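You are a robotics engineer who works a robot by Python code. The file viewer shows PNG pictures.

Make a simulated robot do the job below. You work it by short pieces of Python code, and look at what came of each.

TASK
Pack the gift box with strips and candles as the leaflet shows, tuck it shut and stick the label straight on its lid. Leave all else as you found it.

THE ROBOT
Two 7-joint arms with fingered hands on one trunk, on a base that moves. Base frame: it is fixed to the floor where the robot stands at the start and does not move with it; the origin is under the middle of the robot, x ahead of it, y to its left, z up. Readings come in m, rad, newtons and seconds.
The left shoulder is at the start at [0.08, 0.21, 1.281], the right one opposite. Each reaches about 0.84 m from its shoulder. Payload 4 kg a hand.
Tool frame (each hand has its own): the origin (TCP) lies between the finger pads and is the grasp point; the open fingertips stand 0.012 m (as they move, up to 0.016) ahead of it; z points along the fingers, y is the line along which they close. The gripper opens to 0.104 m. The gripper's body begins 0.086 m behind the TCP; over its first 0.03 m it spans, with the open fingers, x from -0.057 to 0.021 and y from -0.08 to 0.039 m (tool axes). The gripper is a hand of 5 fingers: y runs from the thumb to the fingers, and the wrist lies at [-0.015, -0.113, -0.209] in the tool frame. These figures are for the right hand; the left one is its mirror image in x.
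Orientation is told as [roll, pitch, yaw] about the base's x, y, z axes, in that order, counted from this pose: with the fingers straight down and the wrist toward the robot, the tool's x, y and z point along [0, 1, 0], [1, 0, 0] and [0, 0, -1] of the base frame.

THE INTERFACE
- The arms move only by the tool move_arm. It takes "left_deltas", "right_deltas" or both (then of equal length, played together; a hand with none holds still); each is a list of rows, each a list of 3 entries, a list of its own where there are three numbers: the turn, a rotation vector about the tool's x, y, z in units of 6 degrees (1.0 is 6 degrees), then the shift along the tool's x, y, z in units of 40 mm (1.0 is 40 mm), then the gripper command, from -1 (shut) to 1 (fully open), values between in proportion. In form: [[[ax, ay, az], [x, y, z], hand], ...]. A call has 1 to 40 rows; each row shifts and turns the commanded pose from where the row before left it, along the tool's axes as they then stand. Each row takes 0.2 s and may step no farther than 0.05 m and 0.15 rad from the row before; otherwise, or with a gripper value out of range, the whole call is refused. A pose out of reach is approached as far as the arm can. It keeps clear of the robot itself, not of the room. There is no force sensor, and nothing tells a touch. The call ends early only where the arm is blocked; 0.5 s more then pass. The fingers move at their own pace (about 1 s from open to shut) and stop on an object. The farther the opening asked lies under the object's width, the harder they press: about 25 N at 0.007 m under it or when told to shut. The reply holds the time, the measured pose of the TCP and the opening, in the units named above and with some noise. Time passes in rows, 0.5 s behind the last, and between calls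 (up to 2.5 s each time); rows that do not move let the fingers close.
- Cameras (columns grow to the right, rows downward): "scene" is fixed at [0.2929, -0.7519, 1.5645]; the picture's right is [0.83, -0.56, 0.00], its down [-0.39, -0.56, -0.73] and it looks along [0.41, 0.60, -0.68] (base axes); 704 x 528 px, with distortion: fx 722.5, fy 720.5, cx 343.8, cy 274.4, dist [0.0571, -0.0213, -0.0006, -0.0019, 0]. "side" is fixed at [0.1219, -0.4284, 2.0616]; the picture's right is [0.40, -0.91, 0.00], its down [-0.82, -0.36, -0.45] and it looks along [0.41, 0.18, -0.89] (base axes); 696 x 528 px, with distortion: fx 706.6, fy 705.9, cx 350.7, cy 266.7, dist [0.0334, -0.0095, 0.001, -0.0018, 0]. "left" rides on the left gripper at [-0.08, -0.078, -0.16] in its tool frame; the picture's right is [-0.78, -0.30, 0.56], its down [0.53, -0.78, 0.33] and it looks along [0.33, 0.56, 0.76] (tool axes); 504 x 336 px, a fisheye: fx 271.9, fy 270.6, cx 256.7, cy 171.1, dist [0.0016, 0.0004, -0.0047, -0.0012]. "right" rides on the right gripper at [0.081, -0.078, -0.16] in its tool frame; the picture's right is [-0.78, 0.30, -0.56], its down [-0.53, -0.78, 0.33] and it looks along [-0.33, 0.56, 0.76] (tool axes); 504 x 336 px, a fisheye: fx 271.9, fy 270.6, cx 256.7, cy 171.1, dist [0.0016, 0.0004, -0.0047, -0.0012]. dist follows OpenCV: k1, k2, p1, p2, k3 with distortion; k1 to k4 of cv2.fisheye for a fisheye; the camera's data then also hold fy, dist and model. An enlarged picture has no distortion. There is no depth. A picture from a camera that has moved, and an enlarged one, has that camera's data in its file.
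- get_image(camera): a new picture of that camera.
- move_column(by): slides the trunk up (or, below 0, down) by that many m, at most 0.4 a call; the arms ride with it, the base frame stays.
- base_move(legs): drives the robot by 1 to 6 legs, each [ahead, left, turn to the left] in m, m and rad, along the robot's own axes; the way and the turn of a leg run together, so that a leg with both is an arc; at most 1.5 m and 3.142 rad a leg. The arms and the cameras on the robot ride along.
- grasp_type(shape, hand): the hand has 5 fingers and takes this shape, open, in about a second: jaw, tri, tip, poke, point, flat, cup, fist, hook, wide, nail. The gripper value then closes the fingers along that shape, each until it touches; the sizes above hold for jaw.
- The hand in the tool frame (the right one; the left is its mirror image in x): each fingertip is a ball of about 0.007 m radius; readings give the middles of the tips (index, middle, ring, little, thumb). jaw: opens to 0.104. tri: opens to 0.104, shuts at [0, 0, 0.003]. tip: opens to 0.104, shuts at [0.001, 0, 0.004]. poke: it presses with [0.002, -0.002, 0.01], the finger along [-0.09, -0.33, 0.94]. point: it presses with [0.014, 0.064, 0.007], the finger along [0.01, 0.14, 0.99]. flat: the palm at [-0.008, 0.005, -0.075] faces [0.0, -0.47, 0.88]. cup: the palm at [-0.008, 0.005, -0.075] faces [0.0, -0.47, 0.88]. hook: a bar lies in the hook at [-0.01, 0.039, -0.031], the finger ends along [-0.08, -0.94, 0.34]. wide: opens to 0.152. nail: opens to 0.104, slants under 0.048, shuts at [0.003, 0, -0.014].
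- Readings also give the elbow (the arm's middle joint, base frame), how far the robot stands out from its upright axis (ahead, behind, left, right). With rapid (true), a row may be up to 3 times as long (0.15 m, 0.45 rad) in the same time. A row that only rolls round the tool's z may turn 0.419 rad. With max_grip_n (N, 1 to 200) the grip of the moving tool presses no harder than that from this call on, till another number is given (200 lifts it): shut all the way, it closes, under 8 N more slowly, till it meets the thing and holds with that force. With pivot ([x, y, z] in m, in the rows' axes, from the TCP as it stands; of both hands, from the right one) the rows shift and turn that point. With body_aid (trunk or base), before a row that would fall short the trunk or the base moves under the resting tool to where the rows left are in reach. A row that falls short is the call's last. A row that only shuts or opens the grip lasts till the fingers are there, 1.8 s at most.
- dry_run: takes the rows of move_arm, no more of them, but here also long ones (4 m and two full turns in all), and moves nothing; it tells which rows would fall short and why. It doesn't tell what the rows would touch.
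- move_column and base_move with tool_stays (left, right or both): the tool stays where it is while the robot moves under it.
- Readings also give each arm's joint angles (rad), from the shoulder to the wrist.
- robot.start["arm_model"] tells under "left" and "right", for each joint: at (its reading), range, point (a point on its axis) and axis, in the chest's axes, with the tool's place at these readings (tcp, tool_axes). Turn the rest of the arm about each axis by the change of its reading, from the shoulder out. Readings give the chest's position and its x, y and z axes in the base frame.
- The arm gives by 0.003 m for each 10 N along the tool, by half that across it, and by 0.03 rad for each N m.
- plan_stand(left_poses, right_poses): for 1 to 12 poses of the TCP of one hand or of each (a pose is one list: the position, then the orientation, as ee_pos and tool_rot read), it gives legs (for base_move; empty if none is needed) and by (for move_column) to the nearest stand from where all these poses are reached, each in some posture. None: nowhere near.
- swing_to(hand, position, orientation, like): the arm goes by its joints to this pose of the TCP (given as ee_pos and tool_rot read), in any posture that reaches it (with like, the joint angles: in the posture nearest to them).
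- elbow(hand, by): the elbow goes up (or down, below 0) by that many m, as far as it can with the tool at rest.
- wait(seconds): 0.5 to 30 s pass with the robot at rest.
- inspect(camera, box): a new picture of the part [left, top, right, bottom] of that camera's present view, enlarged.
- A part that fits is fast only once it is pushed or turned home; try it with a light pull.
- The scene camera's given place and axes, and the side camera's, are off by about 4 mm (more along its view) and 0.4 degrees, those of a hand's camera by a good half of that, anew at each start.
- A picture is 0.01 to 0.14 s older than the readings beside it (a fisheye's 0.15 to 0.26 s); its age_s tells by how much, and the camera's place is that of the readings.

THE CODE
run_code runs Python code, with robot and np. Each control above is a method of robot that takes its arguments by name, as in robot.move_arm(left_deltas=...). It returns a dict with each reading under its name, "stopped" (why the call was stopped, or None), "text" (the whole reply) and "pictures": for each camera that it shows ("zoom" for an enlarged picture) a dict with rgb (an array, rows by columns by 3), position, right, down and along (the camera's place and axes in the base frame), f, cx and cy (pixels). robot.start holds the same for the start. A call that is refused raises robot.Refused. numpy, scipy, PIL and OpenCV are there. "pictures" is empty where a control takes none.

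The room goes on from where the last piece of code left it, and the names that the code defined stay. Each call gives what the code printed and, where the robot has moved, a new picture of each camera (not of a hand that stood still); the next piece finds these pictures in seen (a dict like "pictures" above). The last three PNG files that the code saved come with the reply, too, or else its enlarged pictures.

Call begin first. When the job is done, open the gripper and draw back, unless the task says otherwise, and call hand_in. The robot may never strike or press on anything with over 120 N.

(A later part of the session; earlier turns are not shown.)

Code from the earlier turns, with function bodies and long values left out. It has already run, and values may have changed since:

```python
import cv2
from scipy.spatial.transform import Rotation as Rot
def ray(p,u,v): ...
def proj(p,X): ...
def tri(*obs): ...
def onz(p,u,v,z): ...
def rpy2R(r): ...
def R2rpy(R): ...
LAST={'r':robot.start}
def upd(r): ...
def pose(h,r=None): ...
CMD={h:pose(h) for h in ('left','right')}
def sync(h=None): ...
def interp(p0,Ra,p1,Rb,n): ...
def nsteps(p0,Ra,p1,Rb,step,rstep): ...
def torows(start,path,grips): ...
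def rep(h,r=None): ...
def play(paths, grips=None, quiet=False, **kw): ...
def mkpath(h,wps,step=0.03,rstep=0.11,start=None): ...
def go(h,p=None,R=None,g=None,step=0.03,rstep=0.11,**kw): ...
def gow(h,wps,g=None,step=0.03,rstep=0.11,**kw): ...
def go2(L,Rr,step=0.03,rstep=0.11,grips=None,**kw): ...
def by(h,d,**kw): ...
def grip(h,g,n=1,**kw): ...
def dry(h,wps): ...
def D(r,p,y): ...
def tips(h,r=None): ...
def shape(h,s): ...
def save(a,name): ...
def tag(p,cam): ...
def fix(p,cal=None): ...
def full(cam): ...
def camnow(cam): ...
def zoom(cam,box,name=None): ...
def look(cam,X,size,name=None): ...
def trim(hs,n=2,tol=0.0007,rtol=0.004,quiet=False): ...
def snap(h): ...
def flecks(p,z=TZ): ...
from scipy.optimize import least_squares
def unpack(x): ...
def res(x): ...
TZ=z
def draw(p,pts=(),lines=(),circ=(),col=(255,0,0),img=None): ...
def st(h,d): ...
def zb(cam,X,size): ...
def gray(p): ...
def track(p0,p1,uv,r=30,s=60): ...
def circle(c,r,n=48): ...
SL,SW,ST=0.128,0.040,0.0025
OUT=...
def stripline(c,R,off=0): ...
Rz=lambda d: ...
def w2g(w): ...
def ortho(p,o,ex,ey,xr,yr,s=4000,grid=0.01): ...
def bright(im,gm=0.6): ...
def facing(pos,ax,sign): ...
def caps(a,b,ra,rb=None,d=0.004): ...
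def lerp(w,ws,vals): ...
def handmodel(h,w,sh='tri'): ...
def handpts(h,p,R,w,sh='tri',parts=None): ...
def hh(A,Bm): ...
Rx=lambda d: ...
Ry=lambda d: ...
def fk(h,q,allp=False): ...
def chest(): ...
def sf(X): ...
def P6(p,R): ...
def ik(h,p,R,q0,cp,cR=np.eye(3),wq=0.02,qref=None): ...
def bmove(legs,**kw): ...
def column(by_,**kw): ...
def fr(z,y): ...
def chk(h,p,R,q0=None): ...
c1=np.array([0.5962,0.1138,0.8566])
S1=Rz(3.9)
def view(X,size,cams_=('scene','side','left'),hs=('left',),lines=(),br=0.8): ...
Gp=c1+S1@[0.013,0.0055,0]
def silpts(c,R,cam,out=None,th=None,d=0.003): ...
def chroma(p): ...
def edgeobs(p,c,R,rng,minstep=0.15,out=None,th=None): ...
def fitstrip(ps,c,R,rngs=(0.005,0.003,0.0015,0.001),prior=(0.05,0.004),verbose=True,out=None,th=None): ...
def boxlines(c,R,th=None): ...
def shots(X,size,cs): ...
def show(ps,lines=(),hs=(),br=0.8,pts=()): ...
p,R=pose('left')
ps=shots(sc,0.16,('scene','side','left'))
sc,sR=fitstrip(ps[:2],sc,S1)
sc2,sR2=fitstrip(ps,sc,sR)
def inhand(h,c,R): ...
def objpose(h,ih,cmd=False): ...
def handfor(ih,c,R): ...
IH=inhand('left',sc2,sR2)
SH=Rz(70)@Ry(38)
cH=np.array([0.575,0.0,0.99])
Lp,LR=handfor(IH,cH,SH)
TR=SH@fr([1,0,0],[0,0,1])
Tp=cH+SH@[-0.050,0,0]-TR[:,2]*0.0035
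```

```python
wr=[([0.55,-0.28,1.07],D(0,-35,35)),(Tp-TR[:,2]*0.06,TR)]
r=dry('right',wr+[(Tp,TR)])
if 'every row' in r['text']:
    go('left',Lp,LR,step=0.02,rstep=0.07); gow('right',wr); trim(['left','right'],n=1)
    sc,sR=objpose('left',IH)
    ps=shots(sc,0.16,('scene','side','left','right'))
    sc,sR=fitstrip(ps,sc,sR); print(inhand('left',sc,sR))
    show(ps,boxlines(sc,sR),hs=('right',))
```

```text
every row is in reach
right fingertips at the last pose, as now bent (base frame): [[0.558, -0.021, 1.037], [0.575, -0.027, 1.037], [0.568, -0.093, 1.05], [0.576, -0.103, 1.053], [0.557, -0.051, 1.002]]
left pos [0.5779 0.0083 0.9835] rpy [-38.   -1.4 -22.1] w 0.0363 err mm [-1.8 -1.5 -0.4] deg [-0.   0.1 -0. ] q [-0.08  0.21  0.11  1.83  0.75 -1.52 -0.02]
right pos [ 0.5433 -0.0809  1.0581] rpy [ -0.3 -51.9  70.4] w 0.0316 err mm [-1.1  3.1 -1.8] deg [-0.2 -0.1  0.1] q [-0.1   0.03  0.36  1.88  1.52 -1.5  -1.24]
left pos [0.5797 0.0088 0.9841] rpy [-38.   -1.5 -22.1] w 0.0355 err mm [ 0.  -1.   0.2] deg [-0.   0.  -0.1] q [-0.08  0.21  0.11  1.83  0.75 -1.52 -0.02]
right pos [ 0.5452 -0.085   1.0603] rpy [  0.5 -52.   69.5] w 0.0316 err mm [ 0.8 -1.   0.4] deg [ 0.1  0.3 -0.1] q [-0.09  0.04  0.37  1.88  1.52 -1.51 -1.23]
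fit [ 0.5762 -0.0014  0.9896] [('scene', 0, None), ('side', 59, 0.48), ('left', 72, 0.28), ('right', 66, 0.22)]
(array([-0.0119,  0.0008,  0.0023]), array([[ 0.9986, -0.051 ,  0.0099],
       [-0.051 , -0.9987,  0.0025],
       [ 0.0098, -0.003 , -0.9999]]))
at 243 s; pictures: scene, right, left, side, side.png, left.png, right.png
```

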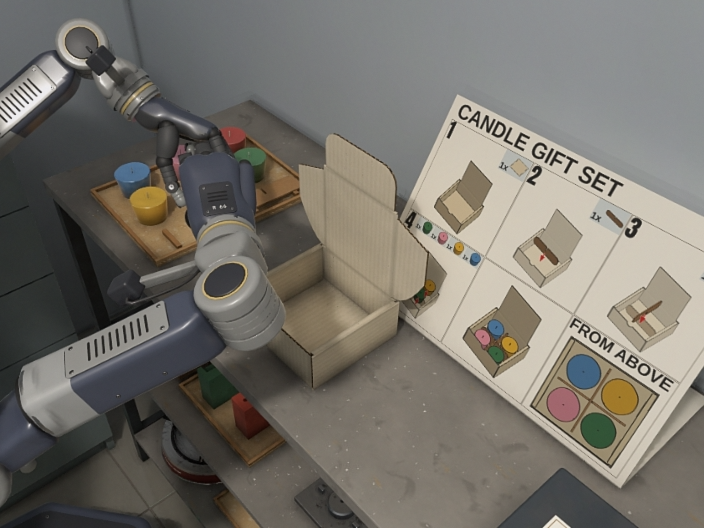

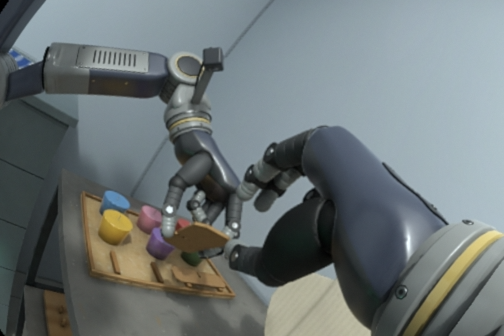

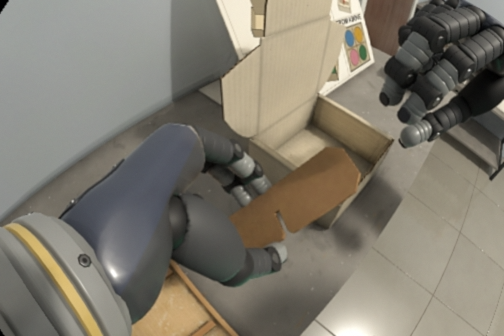

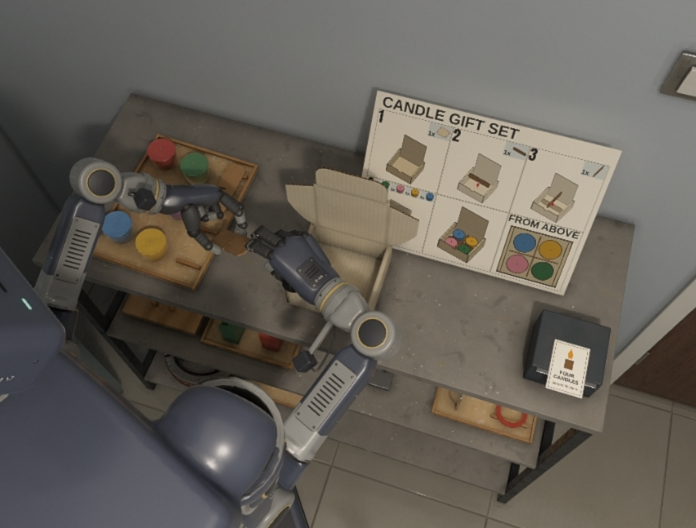

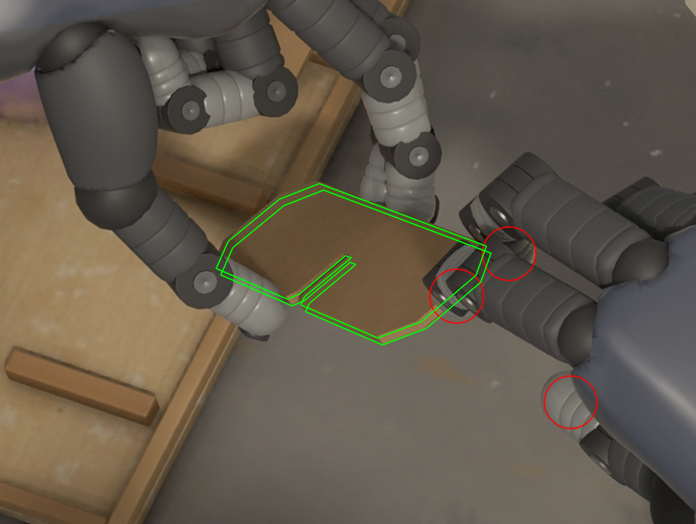

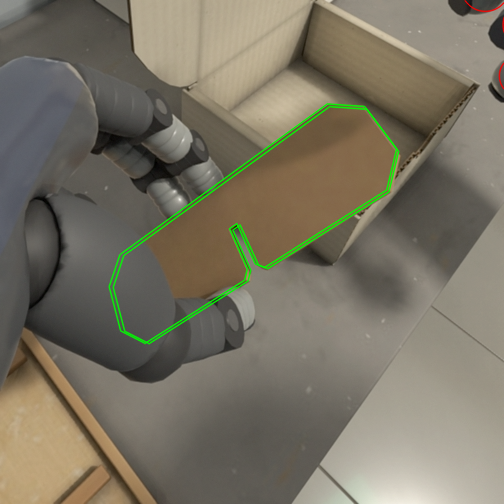

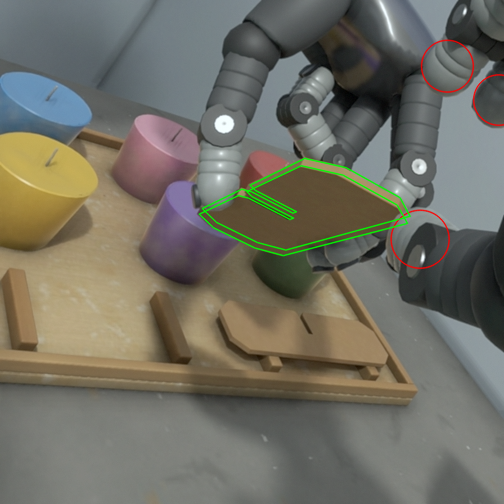

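```python
TR=sR@fr([1,0,0],[0,0,1]); Tp=sc+sR@[-0.049,0,0]-TR[:,2]*0.0035
go('right',Tp,TR,step=0.012,quiet=True); trim('right',n=1)
def rel(X,c=None,R=None): return np.round(((np.array(X)-(sc if c is None else c))@(sR if R is None else R))*1000,1)
print(rel(tips('right')[[0,1,4]]))
grip('right',w2g(0.010),n=3,quiet=True); upd(robot.wait(seconds=0.5))
print(rel(tips('right')[[0,1,4]]))
ps=shots(Tp,0.10,('side','left','right')); show(ps,boxlines(sc,sR),hs=('right',))
```

```text
right pos [ 0.561  -0.0399  1.0227] rpy [  1.  -51.6  69.3] w 0.0316 err mm [-1.5  0.2  0.3] deg [ 0.2  0.1 -0. ] q [-0.18  0.02  0.28  1.76  1.48 -1.33 -1.34]
[[-49.4  11.   22.5]
 [-49.5  -7.1  22.2]
 [-49.8   1.6 -22.7]]
[[-48.4  10.9  12.3]
 [-48.3  -7.1  12.4]
 [-50.1   1.7 -12.7]]
at 248 s; pictures: scene, right, side, side.png, left.png, right.png
```

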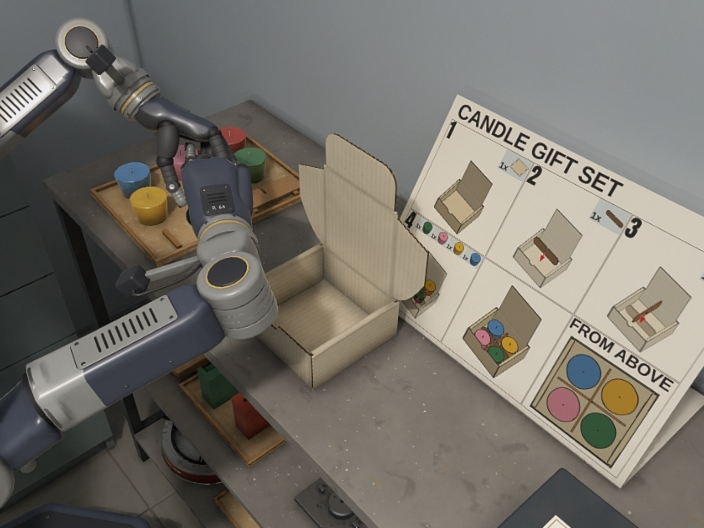

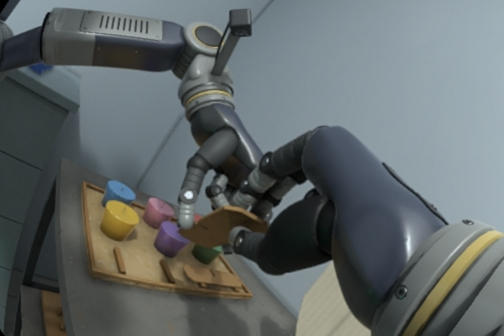

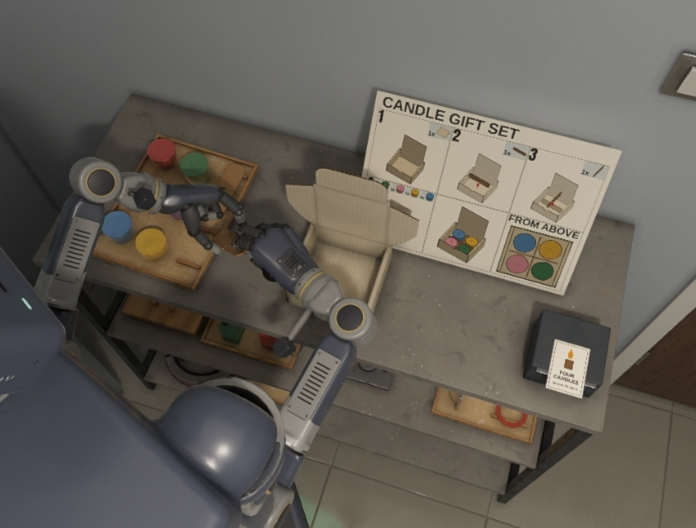

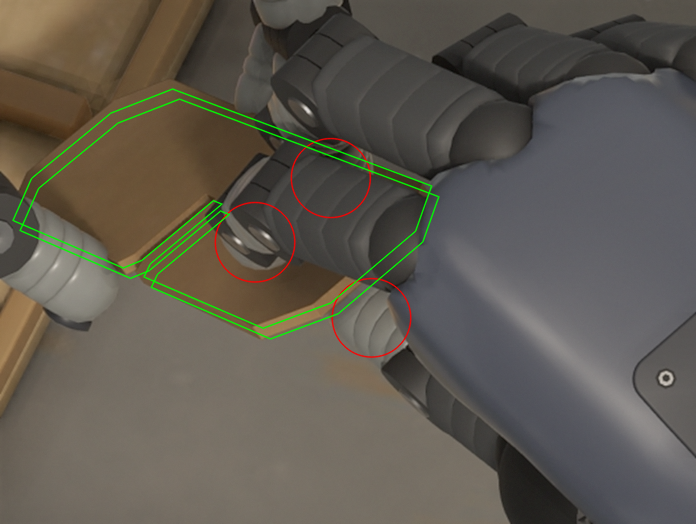

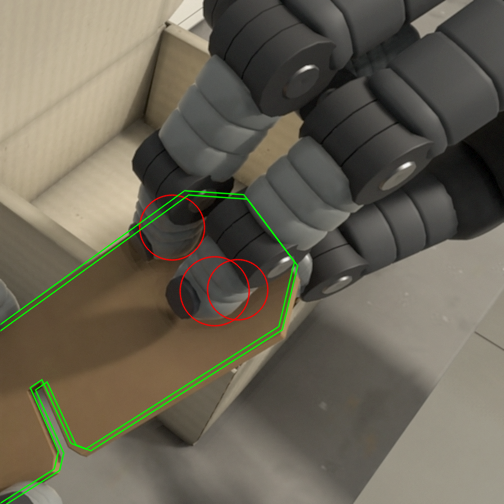

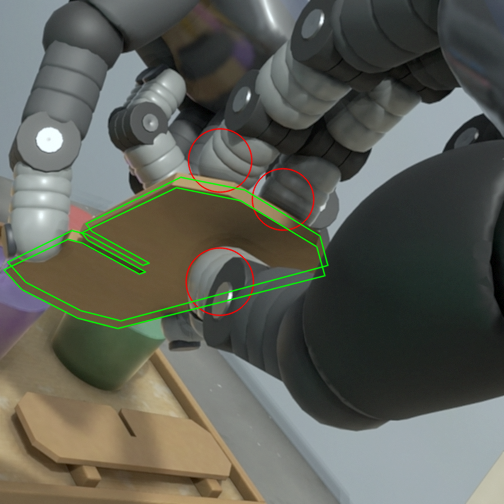

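```python
grip('right',-1,max_grip_n=10); upd(robot.wait(seconds=0.5))
print(LAST['r']['right_gripper_width'],LAST['r']['right_fingertips'])
grip('left',w2g(0.056),n=3,quiet=True); upd(robot.wait(seconds=0.5))
by('left',-CMD['left'][1][:,2]*0.06,step=0.012); upd(robot.wait(seconds=0.5))
ps=shots(sc,0.16,('side','left','right'))
sc,sR=fitstrip(ps,sc,sR); IHR=inhand('right',sc,sR); print(IHR)
show(ps,boxlines(sc,sR),hs=('right',))
```

```text
right pos [ 0.5611 -0.0398  1.0227] rpy [  1.  -51.6  69.4] w 0.0003 err mm [-1.4  0.3  0.3] deg [0.2 0.1 0.1] q [-0.18  0.02  0.28  1.76  1.48 -1.33 -1.34]
0.0003 [[0.0077, 0.0062, 0.0041], [-0.0088, 0.0063, 0.0043], [-0.0243, -0.0057, -0.0642], [-0.0361, -0.0061, -0.0686], [0.0006, -0.0063, 0.0013]]
left pos [0.5944 0.0461 1.0319] rpy [-38.   -1.6 -22. ] w 0.0561 err mm [2.  1.6 0.7] deg [-0.  -0.1  0. ] q [ 0.    0.36  0.15  1.84  0.79 -1.72  0.  ]
fit [ 0.5735 -0.0037  0.9859] [('side', 60, 0.1), ('left', 80, 0.13), ('right', 66, 0.2)]
(array([ 0.0002, -0.0049,  0.0528]), array([[ 0.0206,  0.9998, -0.0039],
       [-0.0981,  0.0059,  0.9952],
       [ 0.995 , -0.0201,  0.0982]]))
at 254 s; pictures: scene, right, left, side, side.png, left.png, right.png
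```

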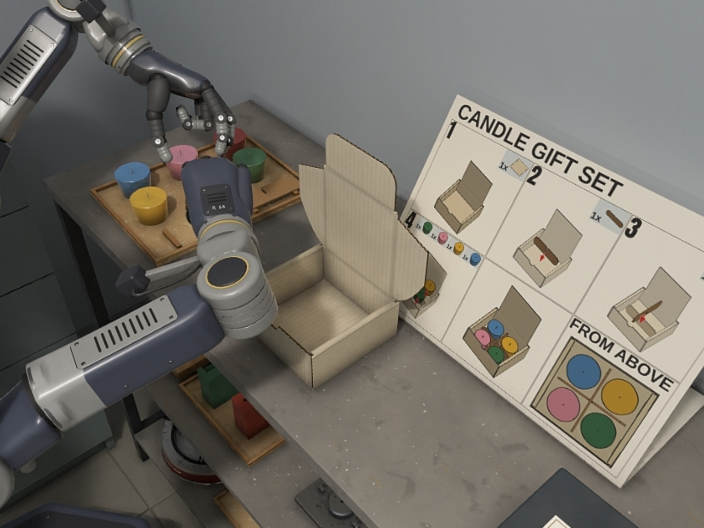

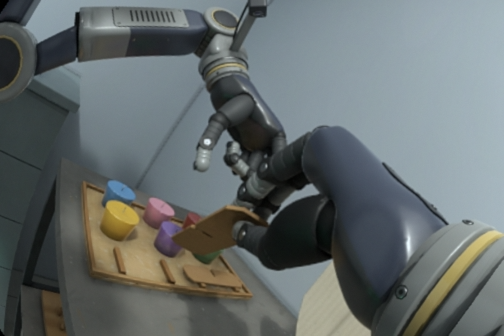

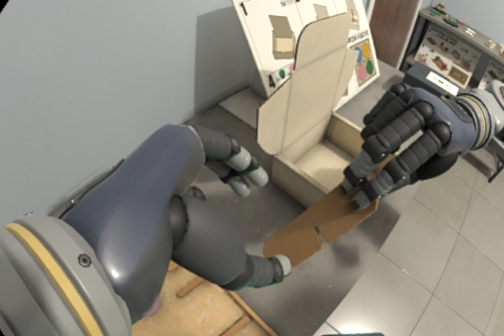

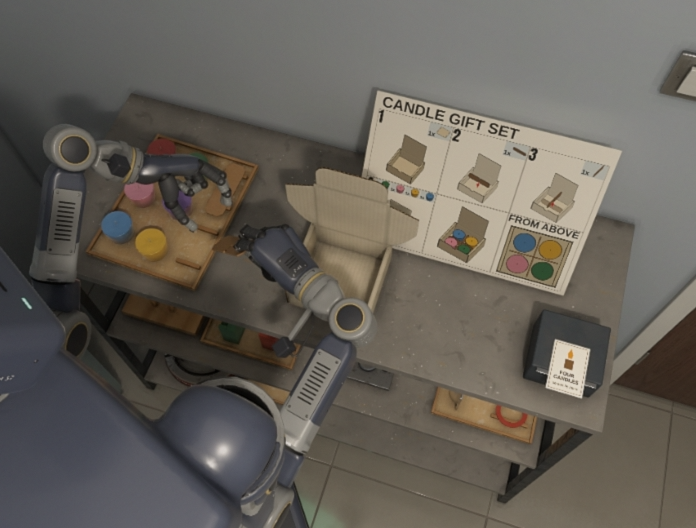

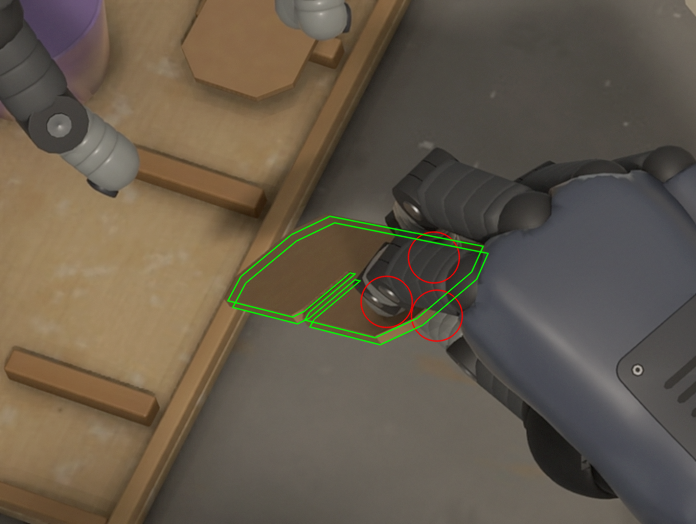

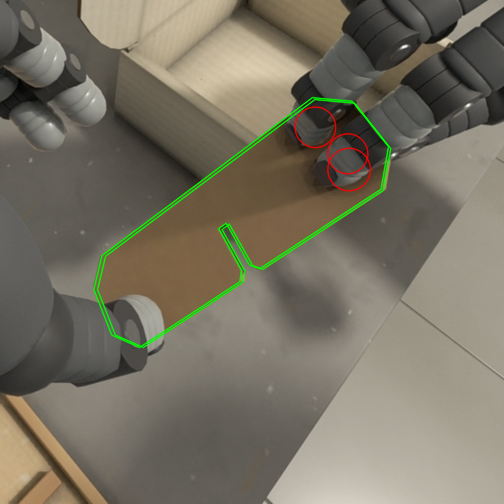

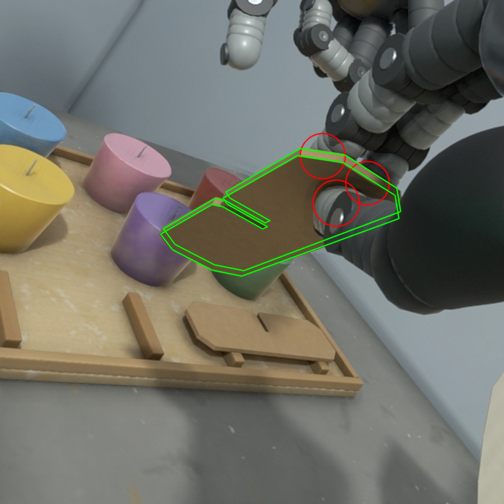

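```python
SH=Rz(80)@Ry(20)@Rx(90); cH=np.array([0.585,0.0,0.98])
Rp,RR=handfor(IHR,cH,SH)
LR=SH@fr([0,-1,0],[0,0,1]); Lp=cH+SH@[0.019,0.010,0]-LR[:,2]*0.0035
print(hh(handpts('left',Lp,LR,0.03),handpts('right',Rp,RR,0.003)))
Lpre=Lp-LR[:,2]*0.05
wl=[([0.58,0.10,1.07],None),(Lpre+[0,0.04,0.02],LR)]
a=dry('left',wl+[(Lpre,LR),(Lp,LR)]); b=dry('right',[(Rp,RR)])
print({k:v[:,:3].min(0) for k,v in handpts('right',Rp,RR,0.003).items()})
if 'every row' in a['text'] and 'every row' in b['text']:
    gow('left',wl,g=w2g(0.026)); go('right',Rp,RR,step=0.02,rstep=0.08); go('left',Lpre); trim(['left','right'],n=1)
    sc,sR=objpose('right',IHR)
    ps=shots(sc,0.16,('scene','side','left','right'))
    sc,sR=fitstrip(ps,sc,sR); print(inhand('right',sc,sR))
    show([ps[0],ps[2],ps[3]],boxlines(sc,sR),hs=('left',))
```

```text
(0.0477, 'index', 'index')
every row is in reach
left fingertips at the last pose, as now bent (base frame): [[0.621, 0.006, 0.987], [0.624, 0.023, 0.98], [0.589, 0.065, 1.03], [0.59, 0.077, 1.033], [0.553, 0.027, 0.984]]
every row is in reach
right fingertips at the last pose, as now bent (base frame): [[0.582, -0.044, 1.007], [0.582, -0.05, 0.99], [0.553, -0.116, 0.999], [0.549, -0.123, 0.99], [0.569, -0.045, 0.998]]
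{'index': array([ 0.5831, -0.1243,  1.0058]), 'middle': array([ 0.5838, -0.1323,  0.9899]), 'ring': array([ 0.5534, -0.1357,  0.986 ]), 'little': array([ 0.5503, -0.1415,  0.9746]), 'thumb': array([ 0.5249, -0.1208,  0.9975]), 'palm': array([ 0.4978, -0.1533,  0.9878]), 'wrist': array([ 0.4115, -0.2173,  1.032 ]), 'cam': array([ 0.4525, -0.1692,  1.0689])}
left pos [0.591  0.0792 1.0538] rpy [-19.8  -0.2 -10.1] w 0.0262 err mm [-0.9  0.2  0.6] deg [ 0.2 -0.2 -0.1] q [-0.    0.41  0.02  2.06  0.39 -1.83  0.15]
right pos [ 0.5745 -0.0504  0.9999] rpy [ 69.2  -2.1 -15.2] w 0.0007 err mm [-1.6 -1.6  0.9] deg [ 0.3  0.1 -0.1] q [-0.15 -0.28  0.    1.98  0.88 -0.6   0.4 ]
left pos [0.5901 0.0384 1.0332] rpy [-19.8   0.  -10.2] w 0.0262 err mm [-1.8 -0.6  0. ] deg [ 0.2 -0.  -0.2] q [-0.1   0.35 -0.04  2.04  0.31 -1.71  0.24]
left pos [0.5941 0.038  1.0333] rpy [-20.1   0.1  -9.9] w 0.0262 err mm [ 2.2 -1.   0.1] deg [-0.   0.1  0.1] q [-0.1   0.36 -0.04  2.03  0.31 -1.71  0.24]
right pos [ 0.5762 -0.0467  0.9978] rpy [ 68.6  -1.9 -15.1] w 0.001 err mm [ 0.1  2.1 -1.2] deg [-0.3  0.4  0.1] q [-0.15 -0.28 -0.    1.98  0.85 -0.61  0.42]
fit [0.5872 0.0022 0.9798] [('scene', 57, 0.09), ('side', 66, 0.09), ('left', 72, 0.12), ('right', 35, 0.59)]
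(array([ 0.0016, -0.0027,  0.0532]), array([[ 0.019 ,  0.9991, -0.0371],
       [-0.0862,  0.0386,  0.9955],
       [ 0.9961, -0.0157,  0.0868]]))
at 263 s; pictures: scene, right, left, side, scene.png, left.png, right.png
```

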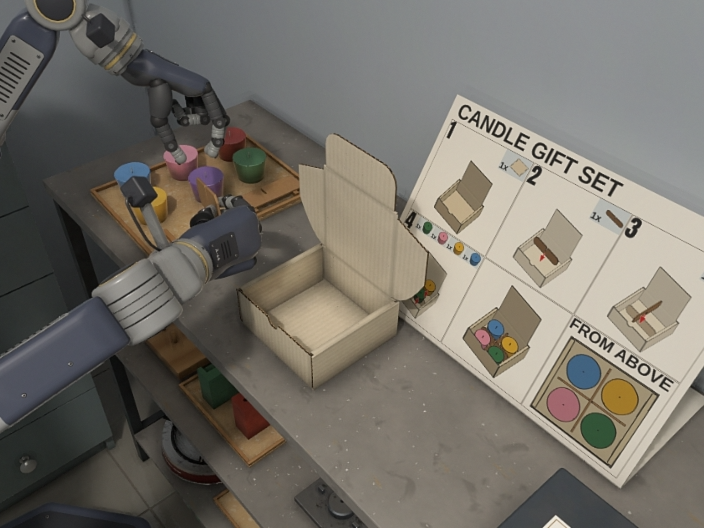

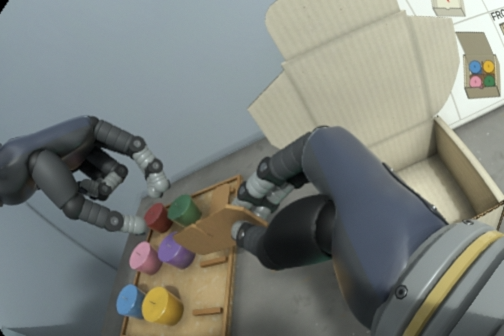

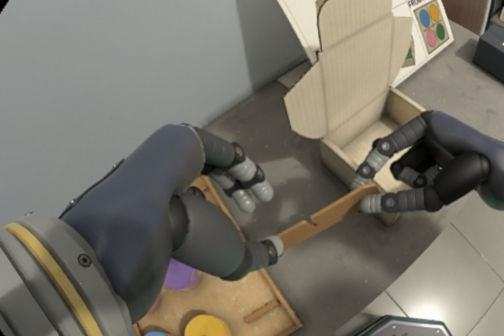

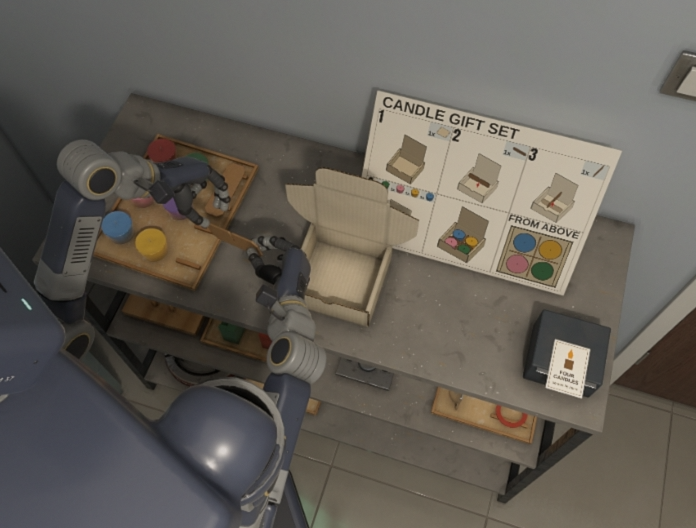

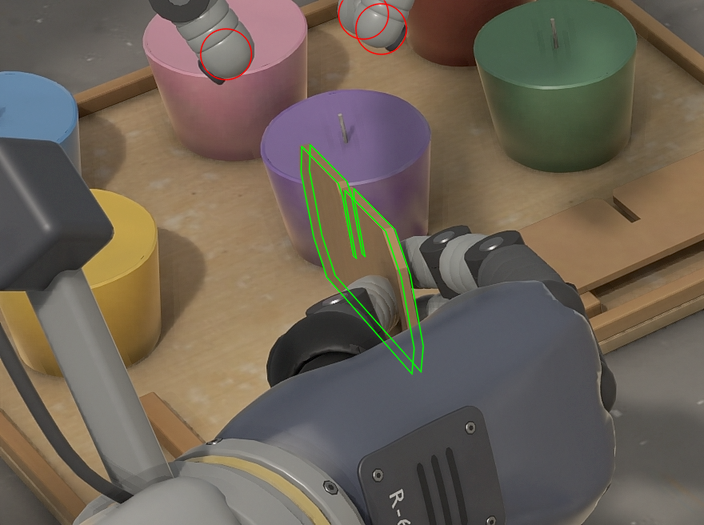

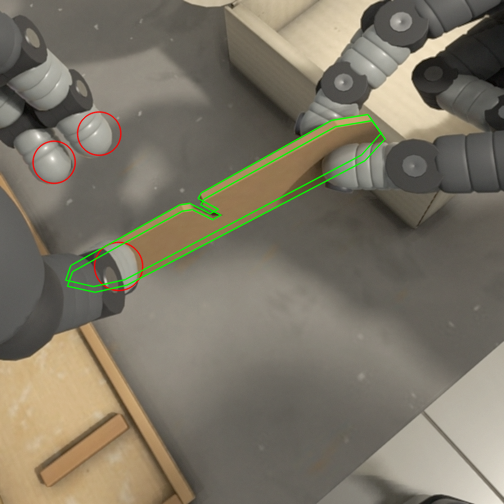

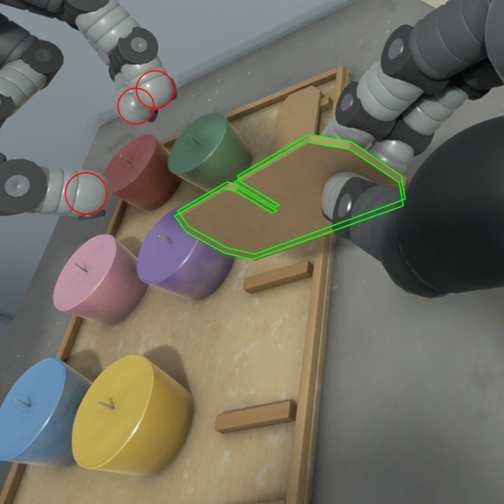

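```python
LR=sR@fr([0,-1,0],[0,0,1]); Lp=sc+sR@[0.019,0.009,0]-LR[:,2]*0.0035
go('left',Lp,LR,step=0.01,quiet=True); trim('left',n=1)
grip('left',w2g(0.009),n=3,quiet=True); print(rel(tips('left')[[0,1,4]]))
grip('left',-1,max_grip_n=5); upd(robot.wait(seconds=0.5))
print(LAST['r']['left_gripper_width'],LAST['r']['left_fingertips'])
if abs(rel(tips('left')[0])[2]-rel(tips('left')[4])[2])>0.011*1000:
    grip('right',w2g(0.024),n=3,quiet=True); upd(robot.wait(seconds=0.5))
    by('right',-CMD['right'][1][:,2]*0.05,step=0.012); upd(robot.wait(seconds=0.5))
ps=shots(sc,0.16,('scene','side','left','right'))
sc,sR=fitstrip(ps,sc,sR); IH=inhand('left',sc,sR); print(IH)
show([ps[0],ps[2],ps[3]],boxlines(sc,sR),hs=('left',))
```

```text
left pos [0.591  0.026  0.9857] rpy [-20.4   2.1 -10.9] w 0.0262 err mm [-0.6  2.1  0.8] deg [0.1 0.3 0.3] q [-0.12  0.26 -0.06  1.95  0.3  -1.57  0.22]
[[ 11.8   9.5  10.6]
 [ 30.    9.5  10.9]
 [ 20.4  11.4 -14. ]]
left pos [0.5911 0.026  0.9857] rpy [-20.4   2.1 -11. ] w 0.0002 err mm [-0.5  2.1  0.8] deg [0.1 0.3 0.2] q [-0.12  0.26 -0.06  1.95  0.3  -1.57  0.22]
0.0 [[-0.0082, 0.0069, 0.0034], [0.0078, 0.007, 0.0038], [0.0254, -0.0072, -0.0609], [0.0362, -0.0079, -0.0668], [-0.0001, -0.0073, 0.0034]]
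right pos [ 0.5634 -0.0919  1.016 ] rpy [ 68.6  -1.9 -15.1] w 0.0233 err mm [ 0.2  1.7 -0.9] deg [-0.3  0.4  0.1] q [-0.11 -0.32  0.14  2.06  1.01 -0.77  0.31]
fit [0.5874 0.002  0.9789] [('scene', 73, 0.12), ('side', 74, 0.13), ('left', 73, 0.44), ('right', 25, 0.17)]
(array([-0.0204,  0.0013,  0.0148]), array([[ 0.9997,  0.0199, -0.0128],
       [ 0.0117,  0.0548,  0.9984],
       [ 0.0206, -0.9983,  0.0546]]))
at 273 s; pictures: scene, right, left, side, scene.png, left.png, right.png
```

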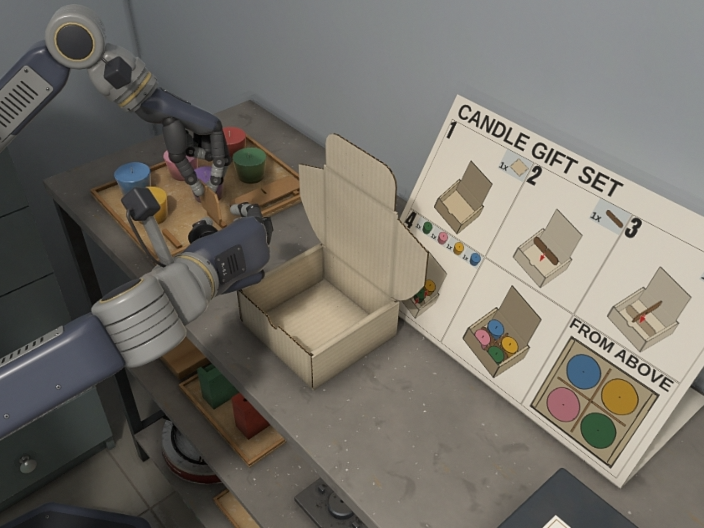

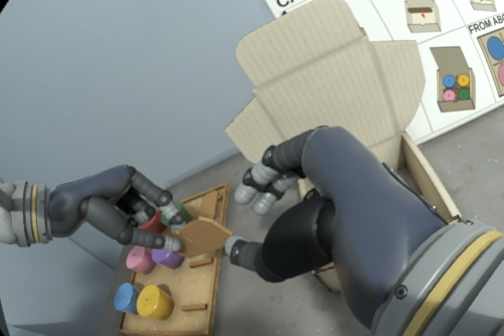

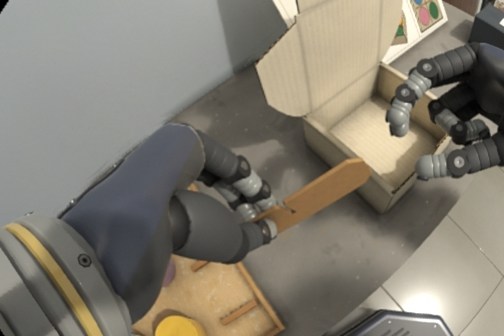

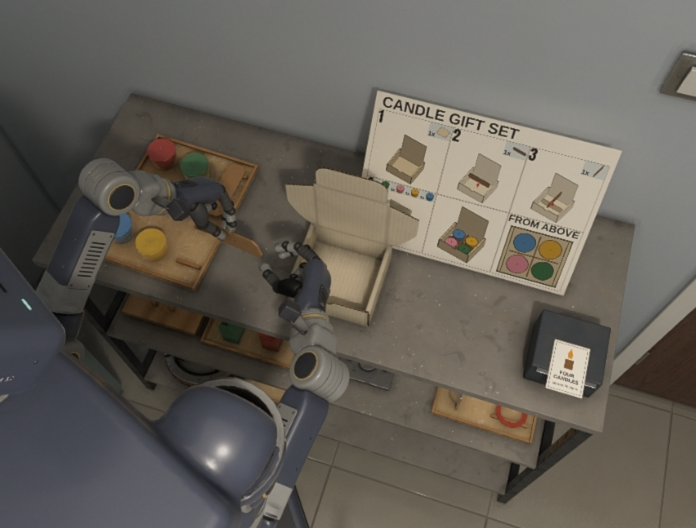

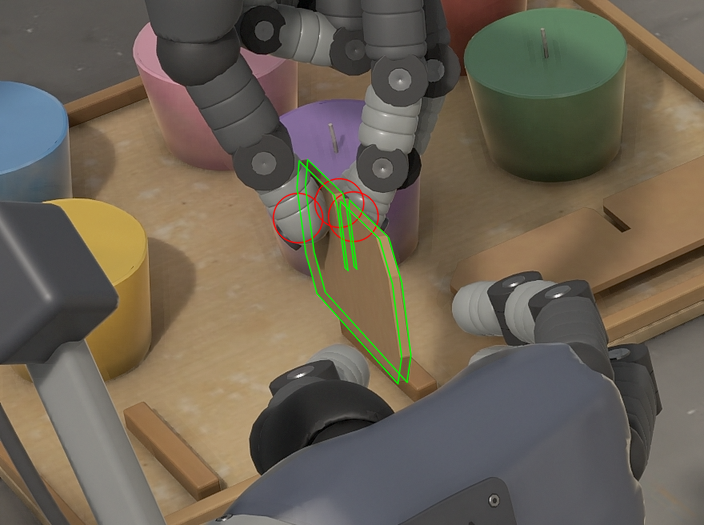

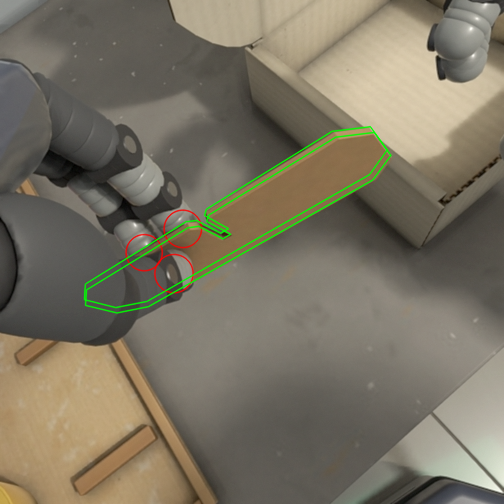

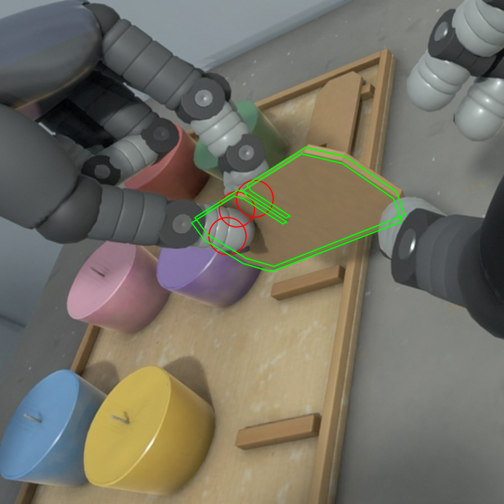

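```python
def fitstrip(ps,c,R,rngs=(0.004,0.0025,0.0015,0.001,0.0008),prior=(0.05,0.004),verbose=True,out=None,th=None,ret=False):
    c=np.array(c,float); c0=c.copy(); Rs=R.copy(); n=len(ps); off=np.zeros((n,3))
    sg=np.array([0.0003 if p['cam'] in('scene','side') else 0.0012 for p in ps])
    for rng in rngs:
        ob=[edgeobs(p,c+off[i],R,rng,out=out,th=th) for i,p in enumerate(ps)]
        def f(x):
            Rn=Rot.from_rotvec(x[:3]).as_matrix()@R; o_=x[6:].reshape(n,3)
            o=np.concatenate([((proj(p,e[:,:3]@Rn.T+c+x[3:6]+o_[i])-e[:,3:5])*e[:,5:7]).sum(1)/e[:,7]/0.0002 for i,(p,e) in enumerate(zip(ps,ob)) if len(e)])
            k=max(0.8,rng/0.001); o=np.sign(o)*k*np.sqrt(np.log1p((o/k)**2))*0.5
            return np.r_[o,Rot.from_matrix(Rn@Rs.T).as_rotvec()/prior[0],(c+x[3:6]-c0)/prior[1],(o_/sg[:,None]).ravel()]
        s=least_squares(f,np.r_[np.zeros(6),off.ravel()],x_scale=[.01]*3+[.001]*(3+3*n),diff_step=None)
        R=Rot.from_rotvec(s.x[:3]).as_matrix()@R; c=c+s.x[3:6]; off=s.x[6:].reshape(n,3)
    k=0;t=[]
    for i,(p,e) in enumerate(zip(ps,ob)):
        r=s.fun[k:k+len(e)]*0.4;k+=len(e); t.append((p['cam'],len(e),round(float(np.median(abs(r))),2) if len(e) else None)); p['off']=off[i]
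    if verbose: print('fit',c,t)
    if ret: return c,R,float(np.mean(np.minimum(s.fun[:k]**2,0.5)))
    return c,R
def show(ps,lines=(),hs=(),br=0.8,pts=(),useoff=True):
    for p in ps:
        im=bright(p['rgb'],br); o=p.get('off',0) if useoff else 0
        for h in hs: im=draw(p,circ=[(t,0.007) for t in tips(h)[[0,1,4]]],img=im)
        save(draw(p,lines=[np.array(L)+o for L in lines],pts=pts,img=im,col=(0,255,0)),p['cam']+'.png')
BR=Rz(6.6); bc=np.array([0.6475,-0.171,TZ])
def bx_(X): return np.round(((np.array(X)-bc)@BR)*1000,1)
def BW(u,v,h): return bc+BR@np.array([u,v,h])/1000
SA=BR@Rz(90)@Rx(90)
def ang(R,Rt): return np.round(np.rad2deg(BR.T@Rot.from_matrix(R@Rt.T).as_rotvec()),2)
PARKR=([0.52,-0.50,0.98],D(0,-25,0))
wr=[([0.56,-0.22,1.05],None),([0.55,-0.36,1.04],D(30,-20,0)),PARKR]
a=dry('right',wr)
Lp,LR=handfor(IH,BW(0,0,105),SA); wl=[([0.58,-0.08,1.0],LR),(Lp,LR)]
b=dry('left',wl+[(Lp-[0,0,0.085],LR)])
if 'every row' in a['text'] and 'every row' in b['text']:
    gow('right',wr); gow('left',wl,step=0.02,rstep=0.07); upd(robot.wait(seconds=1))
    sc,sR=objpose('left',IH); ps=shots(sc,0.15,('scene','side','left'))
    sc,sR=fitstrip(ps,sc,sR); print(bx_(sc),ang(sR,SA)); show(ps,boxlines(sc,sR))
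```

```text
every row is in reach
right fingertips at the last pose, as now bent (base frame): [[0.54, -0.49, 0.985], [0.54, -0.508, 0.985], [0.492, -0.524, 1.027], [0.488, -0.536, 1.033], [0.504, -0.499, 0.969]]
left hand would fall short: row 5 (row 5: the arm would meet the other arm; short by 0.06 m and 0.0 rad; the last pose is in reach with the trunk moved by -0.1 m; with body_aid the robot looks for a place from which the rows are in reach)
left fingertips at the last pose, as now bent (base frame): [[0.649, -0.161, 0.873], [0.646, -0.143, 0.873], [0.629, -0.13, 0.94], [0.626, -0.12, 0.946], [0.634, -0.154, 0.873]]
at 273 s; pictures: scene, side
```

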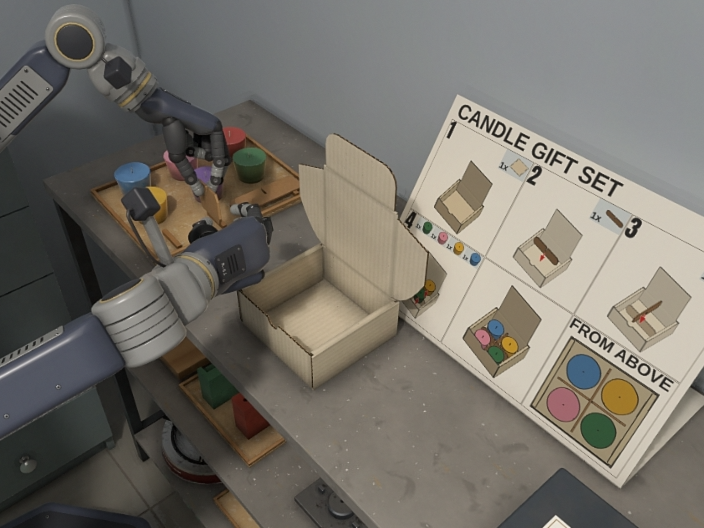

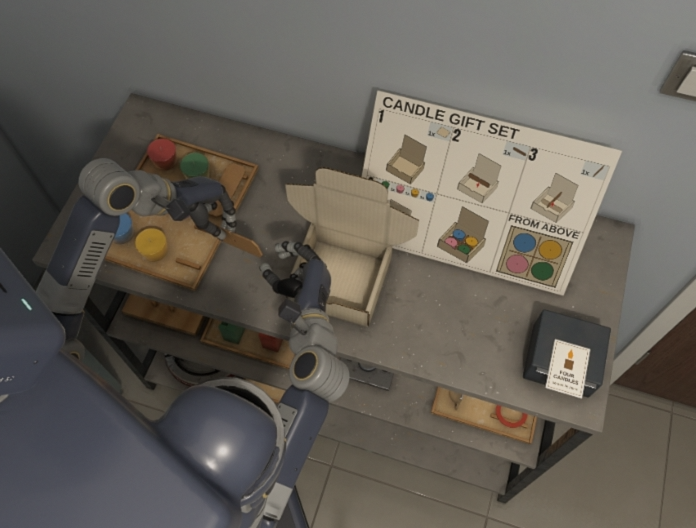

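```python
gow('right',wr)
b=dry('left',wl+[(Lp-[0,0,0.085],LR)])
if 'every row' in b['text']:
    gow('left',wl,step=0.02,rstep=0.07); upd(robot.wait(seconds=1))
    sc,sR=objpose('left',IH); ps=shots(sc,0.15,('scene','side','left'))
    sc,sR=fitstrip(ps,sc,sR); print(bx_(sc),ang(sR,SA)); show(ps,boxlines(sc,sR))
```

```text
right pos [ 0.5239 -0.4988  0.9793] rpy [ -0.4 -24.8   0.3] w 0.0233 err mm [ 3.9  1.2 -0.7] deg [-0.4  0.2  0.2] q [ 0.48  0.22  0.79  1.83  0.86 -1.56 -1.11]
every row is in reach
left fingertips at the last pose, as now bent (base frame): [[0.649, -0.161, 0.874], [0.646, -0.143, 0.873], [0.629, -0.13, 0.94], [0.626, -0.12, 0.946], [0.634, -0.154, 0.873]]
left pos [ 0.641  -0.1531  0.963 ] rpy [ 1.1 -2.9  7. ] w 0.0 err mm [-1.8 -1.7  3.1] deg [-0.1  0.3 -0.2] q [-0.64  0.71 -0.35  1.26 -0.38 -1.59  0.99]
fit [ 0.6461 -0.1726  0.9477] [('scene', 80, 0.04), ('side', 28, 0.07), ('left', 73, 0.05)]
[ -1.6  -1.5 108. ] [-1.11 -0.74  0.6 ]
at 282 s; pictures: scene, right, left, side, scene.png, side.png, left.png
```

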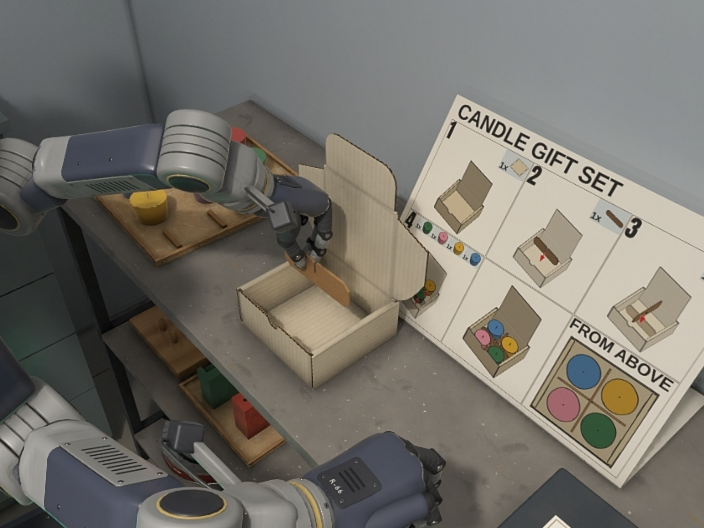

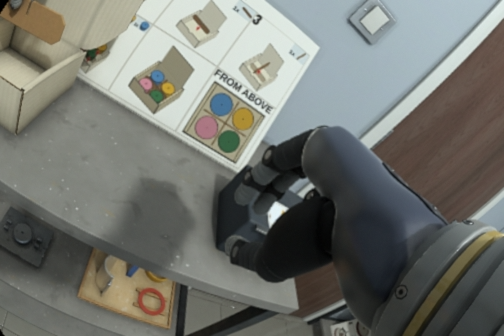

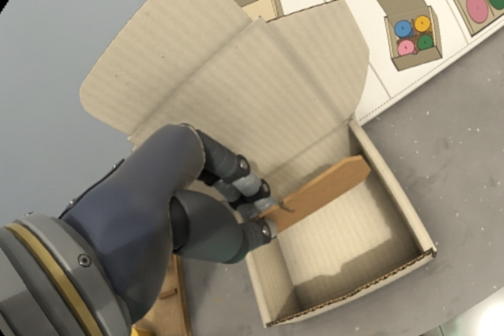

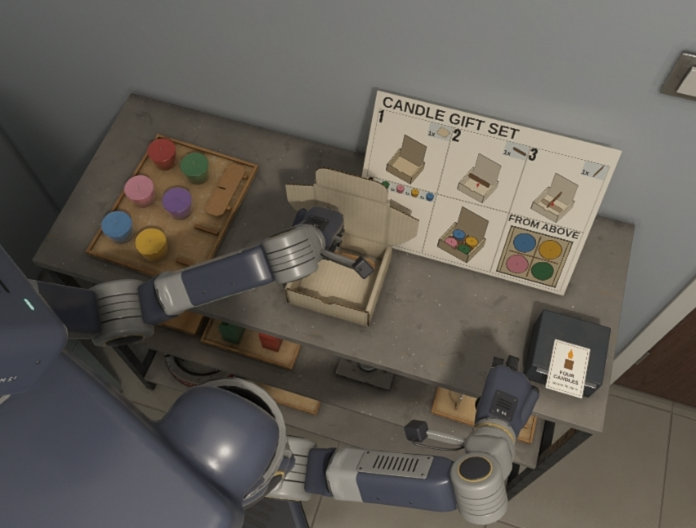

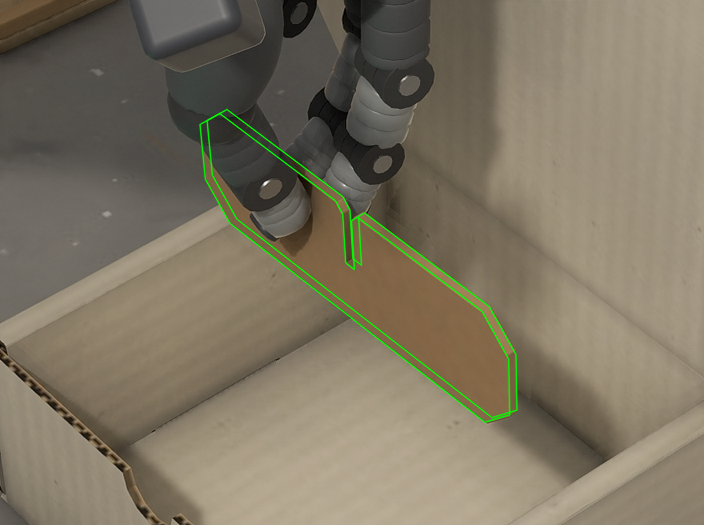

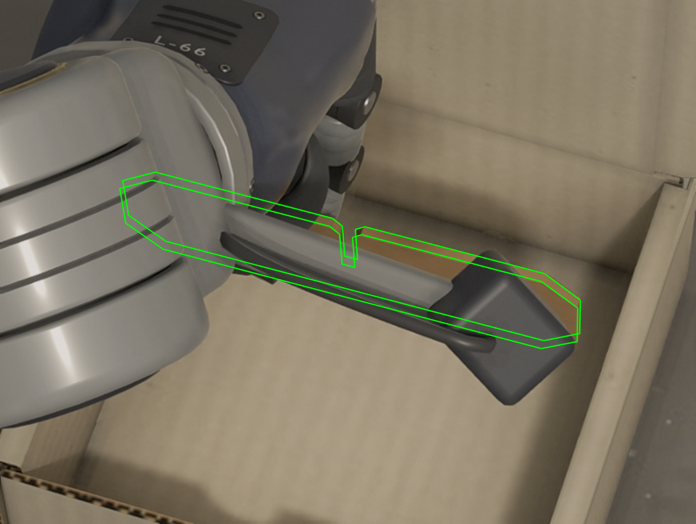

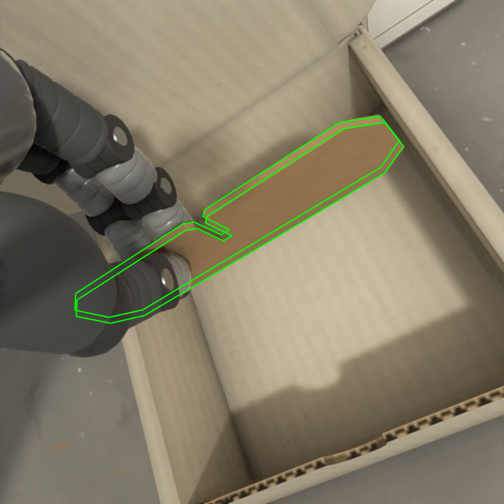

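```python
psA=ps; sets=[]
def totool(h,p):
    q=dict(p); tp,Q=pose(h); q['position']=Q.T@(p['position']-tp)
    for k in('right','down','along'): q[k]=Q.T@p[k]
    return q
sets+=[totool('left',p) for p in psA]
for dy in (-38,-60):
    Lp,LR=handfor(IH,BW(-25,0,110),Rz(dy)@SA); go('left',Lp,LR,step=0.02,rstep=0.07,quiet=True); upd(robot.wait(seconds=1))
    sc,sR=objpose('left',IH); ps=shots(sc,0.14,('scene','side','left'))
    sc,sR=fitstrip(ps,sc,sR); print(bx_(sc),ang(Rz(-dy)@sR,SA),inhand('left',sc,sR))
    sets+=[totool('left',p) for p in ps[:2]]
    save(draw(ps[0],lines=[L+ps[0]['off'] for L in boxlines(sc,sR)],col=(0,255,0)),f'e{-dy}.png')
def mkout(L,W,sw=3.6,ch=10):
    a=L/2;b=W/2;s=sw/2
    return np.array([[-a+ch,b],[-a,b-ch],[-a,-b+ch],[-a+ch,-b],[a-ch,-b],[a,-b+ch],[a,b-ch],[a-ch,b],[s+2.7,b],[s,b-3],[s,-0.4],[-s,-0.4],[-s,b-3],[-s-2.7,b],[-a+ch,b]])/1000
for W_ in (39.5,40,40.5):
    for T_ in (2.2,2.5,2.8,3.1):
        c,R,e=fitstrip(sets,*inhand('left',sc,sR),rngs=(0.0015,0.001),verbose=False,out=mkout(128,W_),th=T_/1000,ret=True)
        print(W_,T_,round(e,4),np.round(np.rad2deg(R[1,1]),2))
```

```text
fit [ 0.6195 -0.1771  0.9535] [('scene', 106, 0.21), ('side', 69, 0.08), ('left', 73, 0.05)]
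[-28.5  -2.9 113.8] [-1.52 -1.54  2.19] (array([-0.0215,  0.0004,  0.013 ]), array([[ 0.9987,  0.0453,  0.0248],
       [-0.0263,  0.032 ,  0.9991],
       [ 0.0445, -0.9985,  0.0331]]))
fit [ 0.6189 -0.1744  0.9535] [('scene', 75, 0.16), ('side', 85, 0.05), ('left', 73, 0.04)]
[-28.8  -0.1 113.8] [-0.94 -1.35  2.3 ] (array([-0.021 ,  0.0016,  0.0129]), array([[ 0.999 ,  0.0341,  0.0297],
       [-0.0308,  0.0322,  0.999 ],
       [ 0.0331, -0.9989,  0.0332]]))
39.5 2.2 0.2192 2.83
39.5 2.5 0.2099 2.15
39.5 2.8 0.1924 1.47
39.5 3.1 0.1629 1.48
40 2.2 0.2035 2.62
40 2.5 0.2002 2.01
40 2.8 0.1755 1.39
40 3.1 0.1546 1.35
40.5 2.2 0.1992 2.26
40.5 2.5 0.222 1.42
40.5 2.8 0.1655 1.26
40.5 3.1 0.1627 1.22
at 289 s; pictures: scene, left, side, e38.png, e60.png
```

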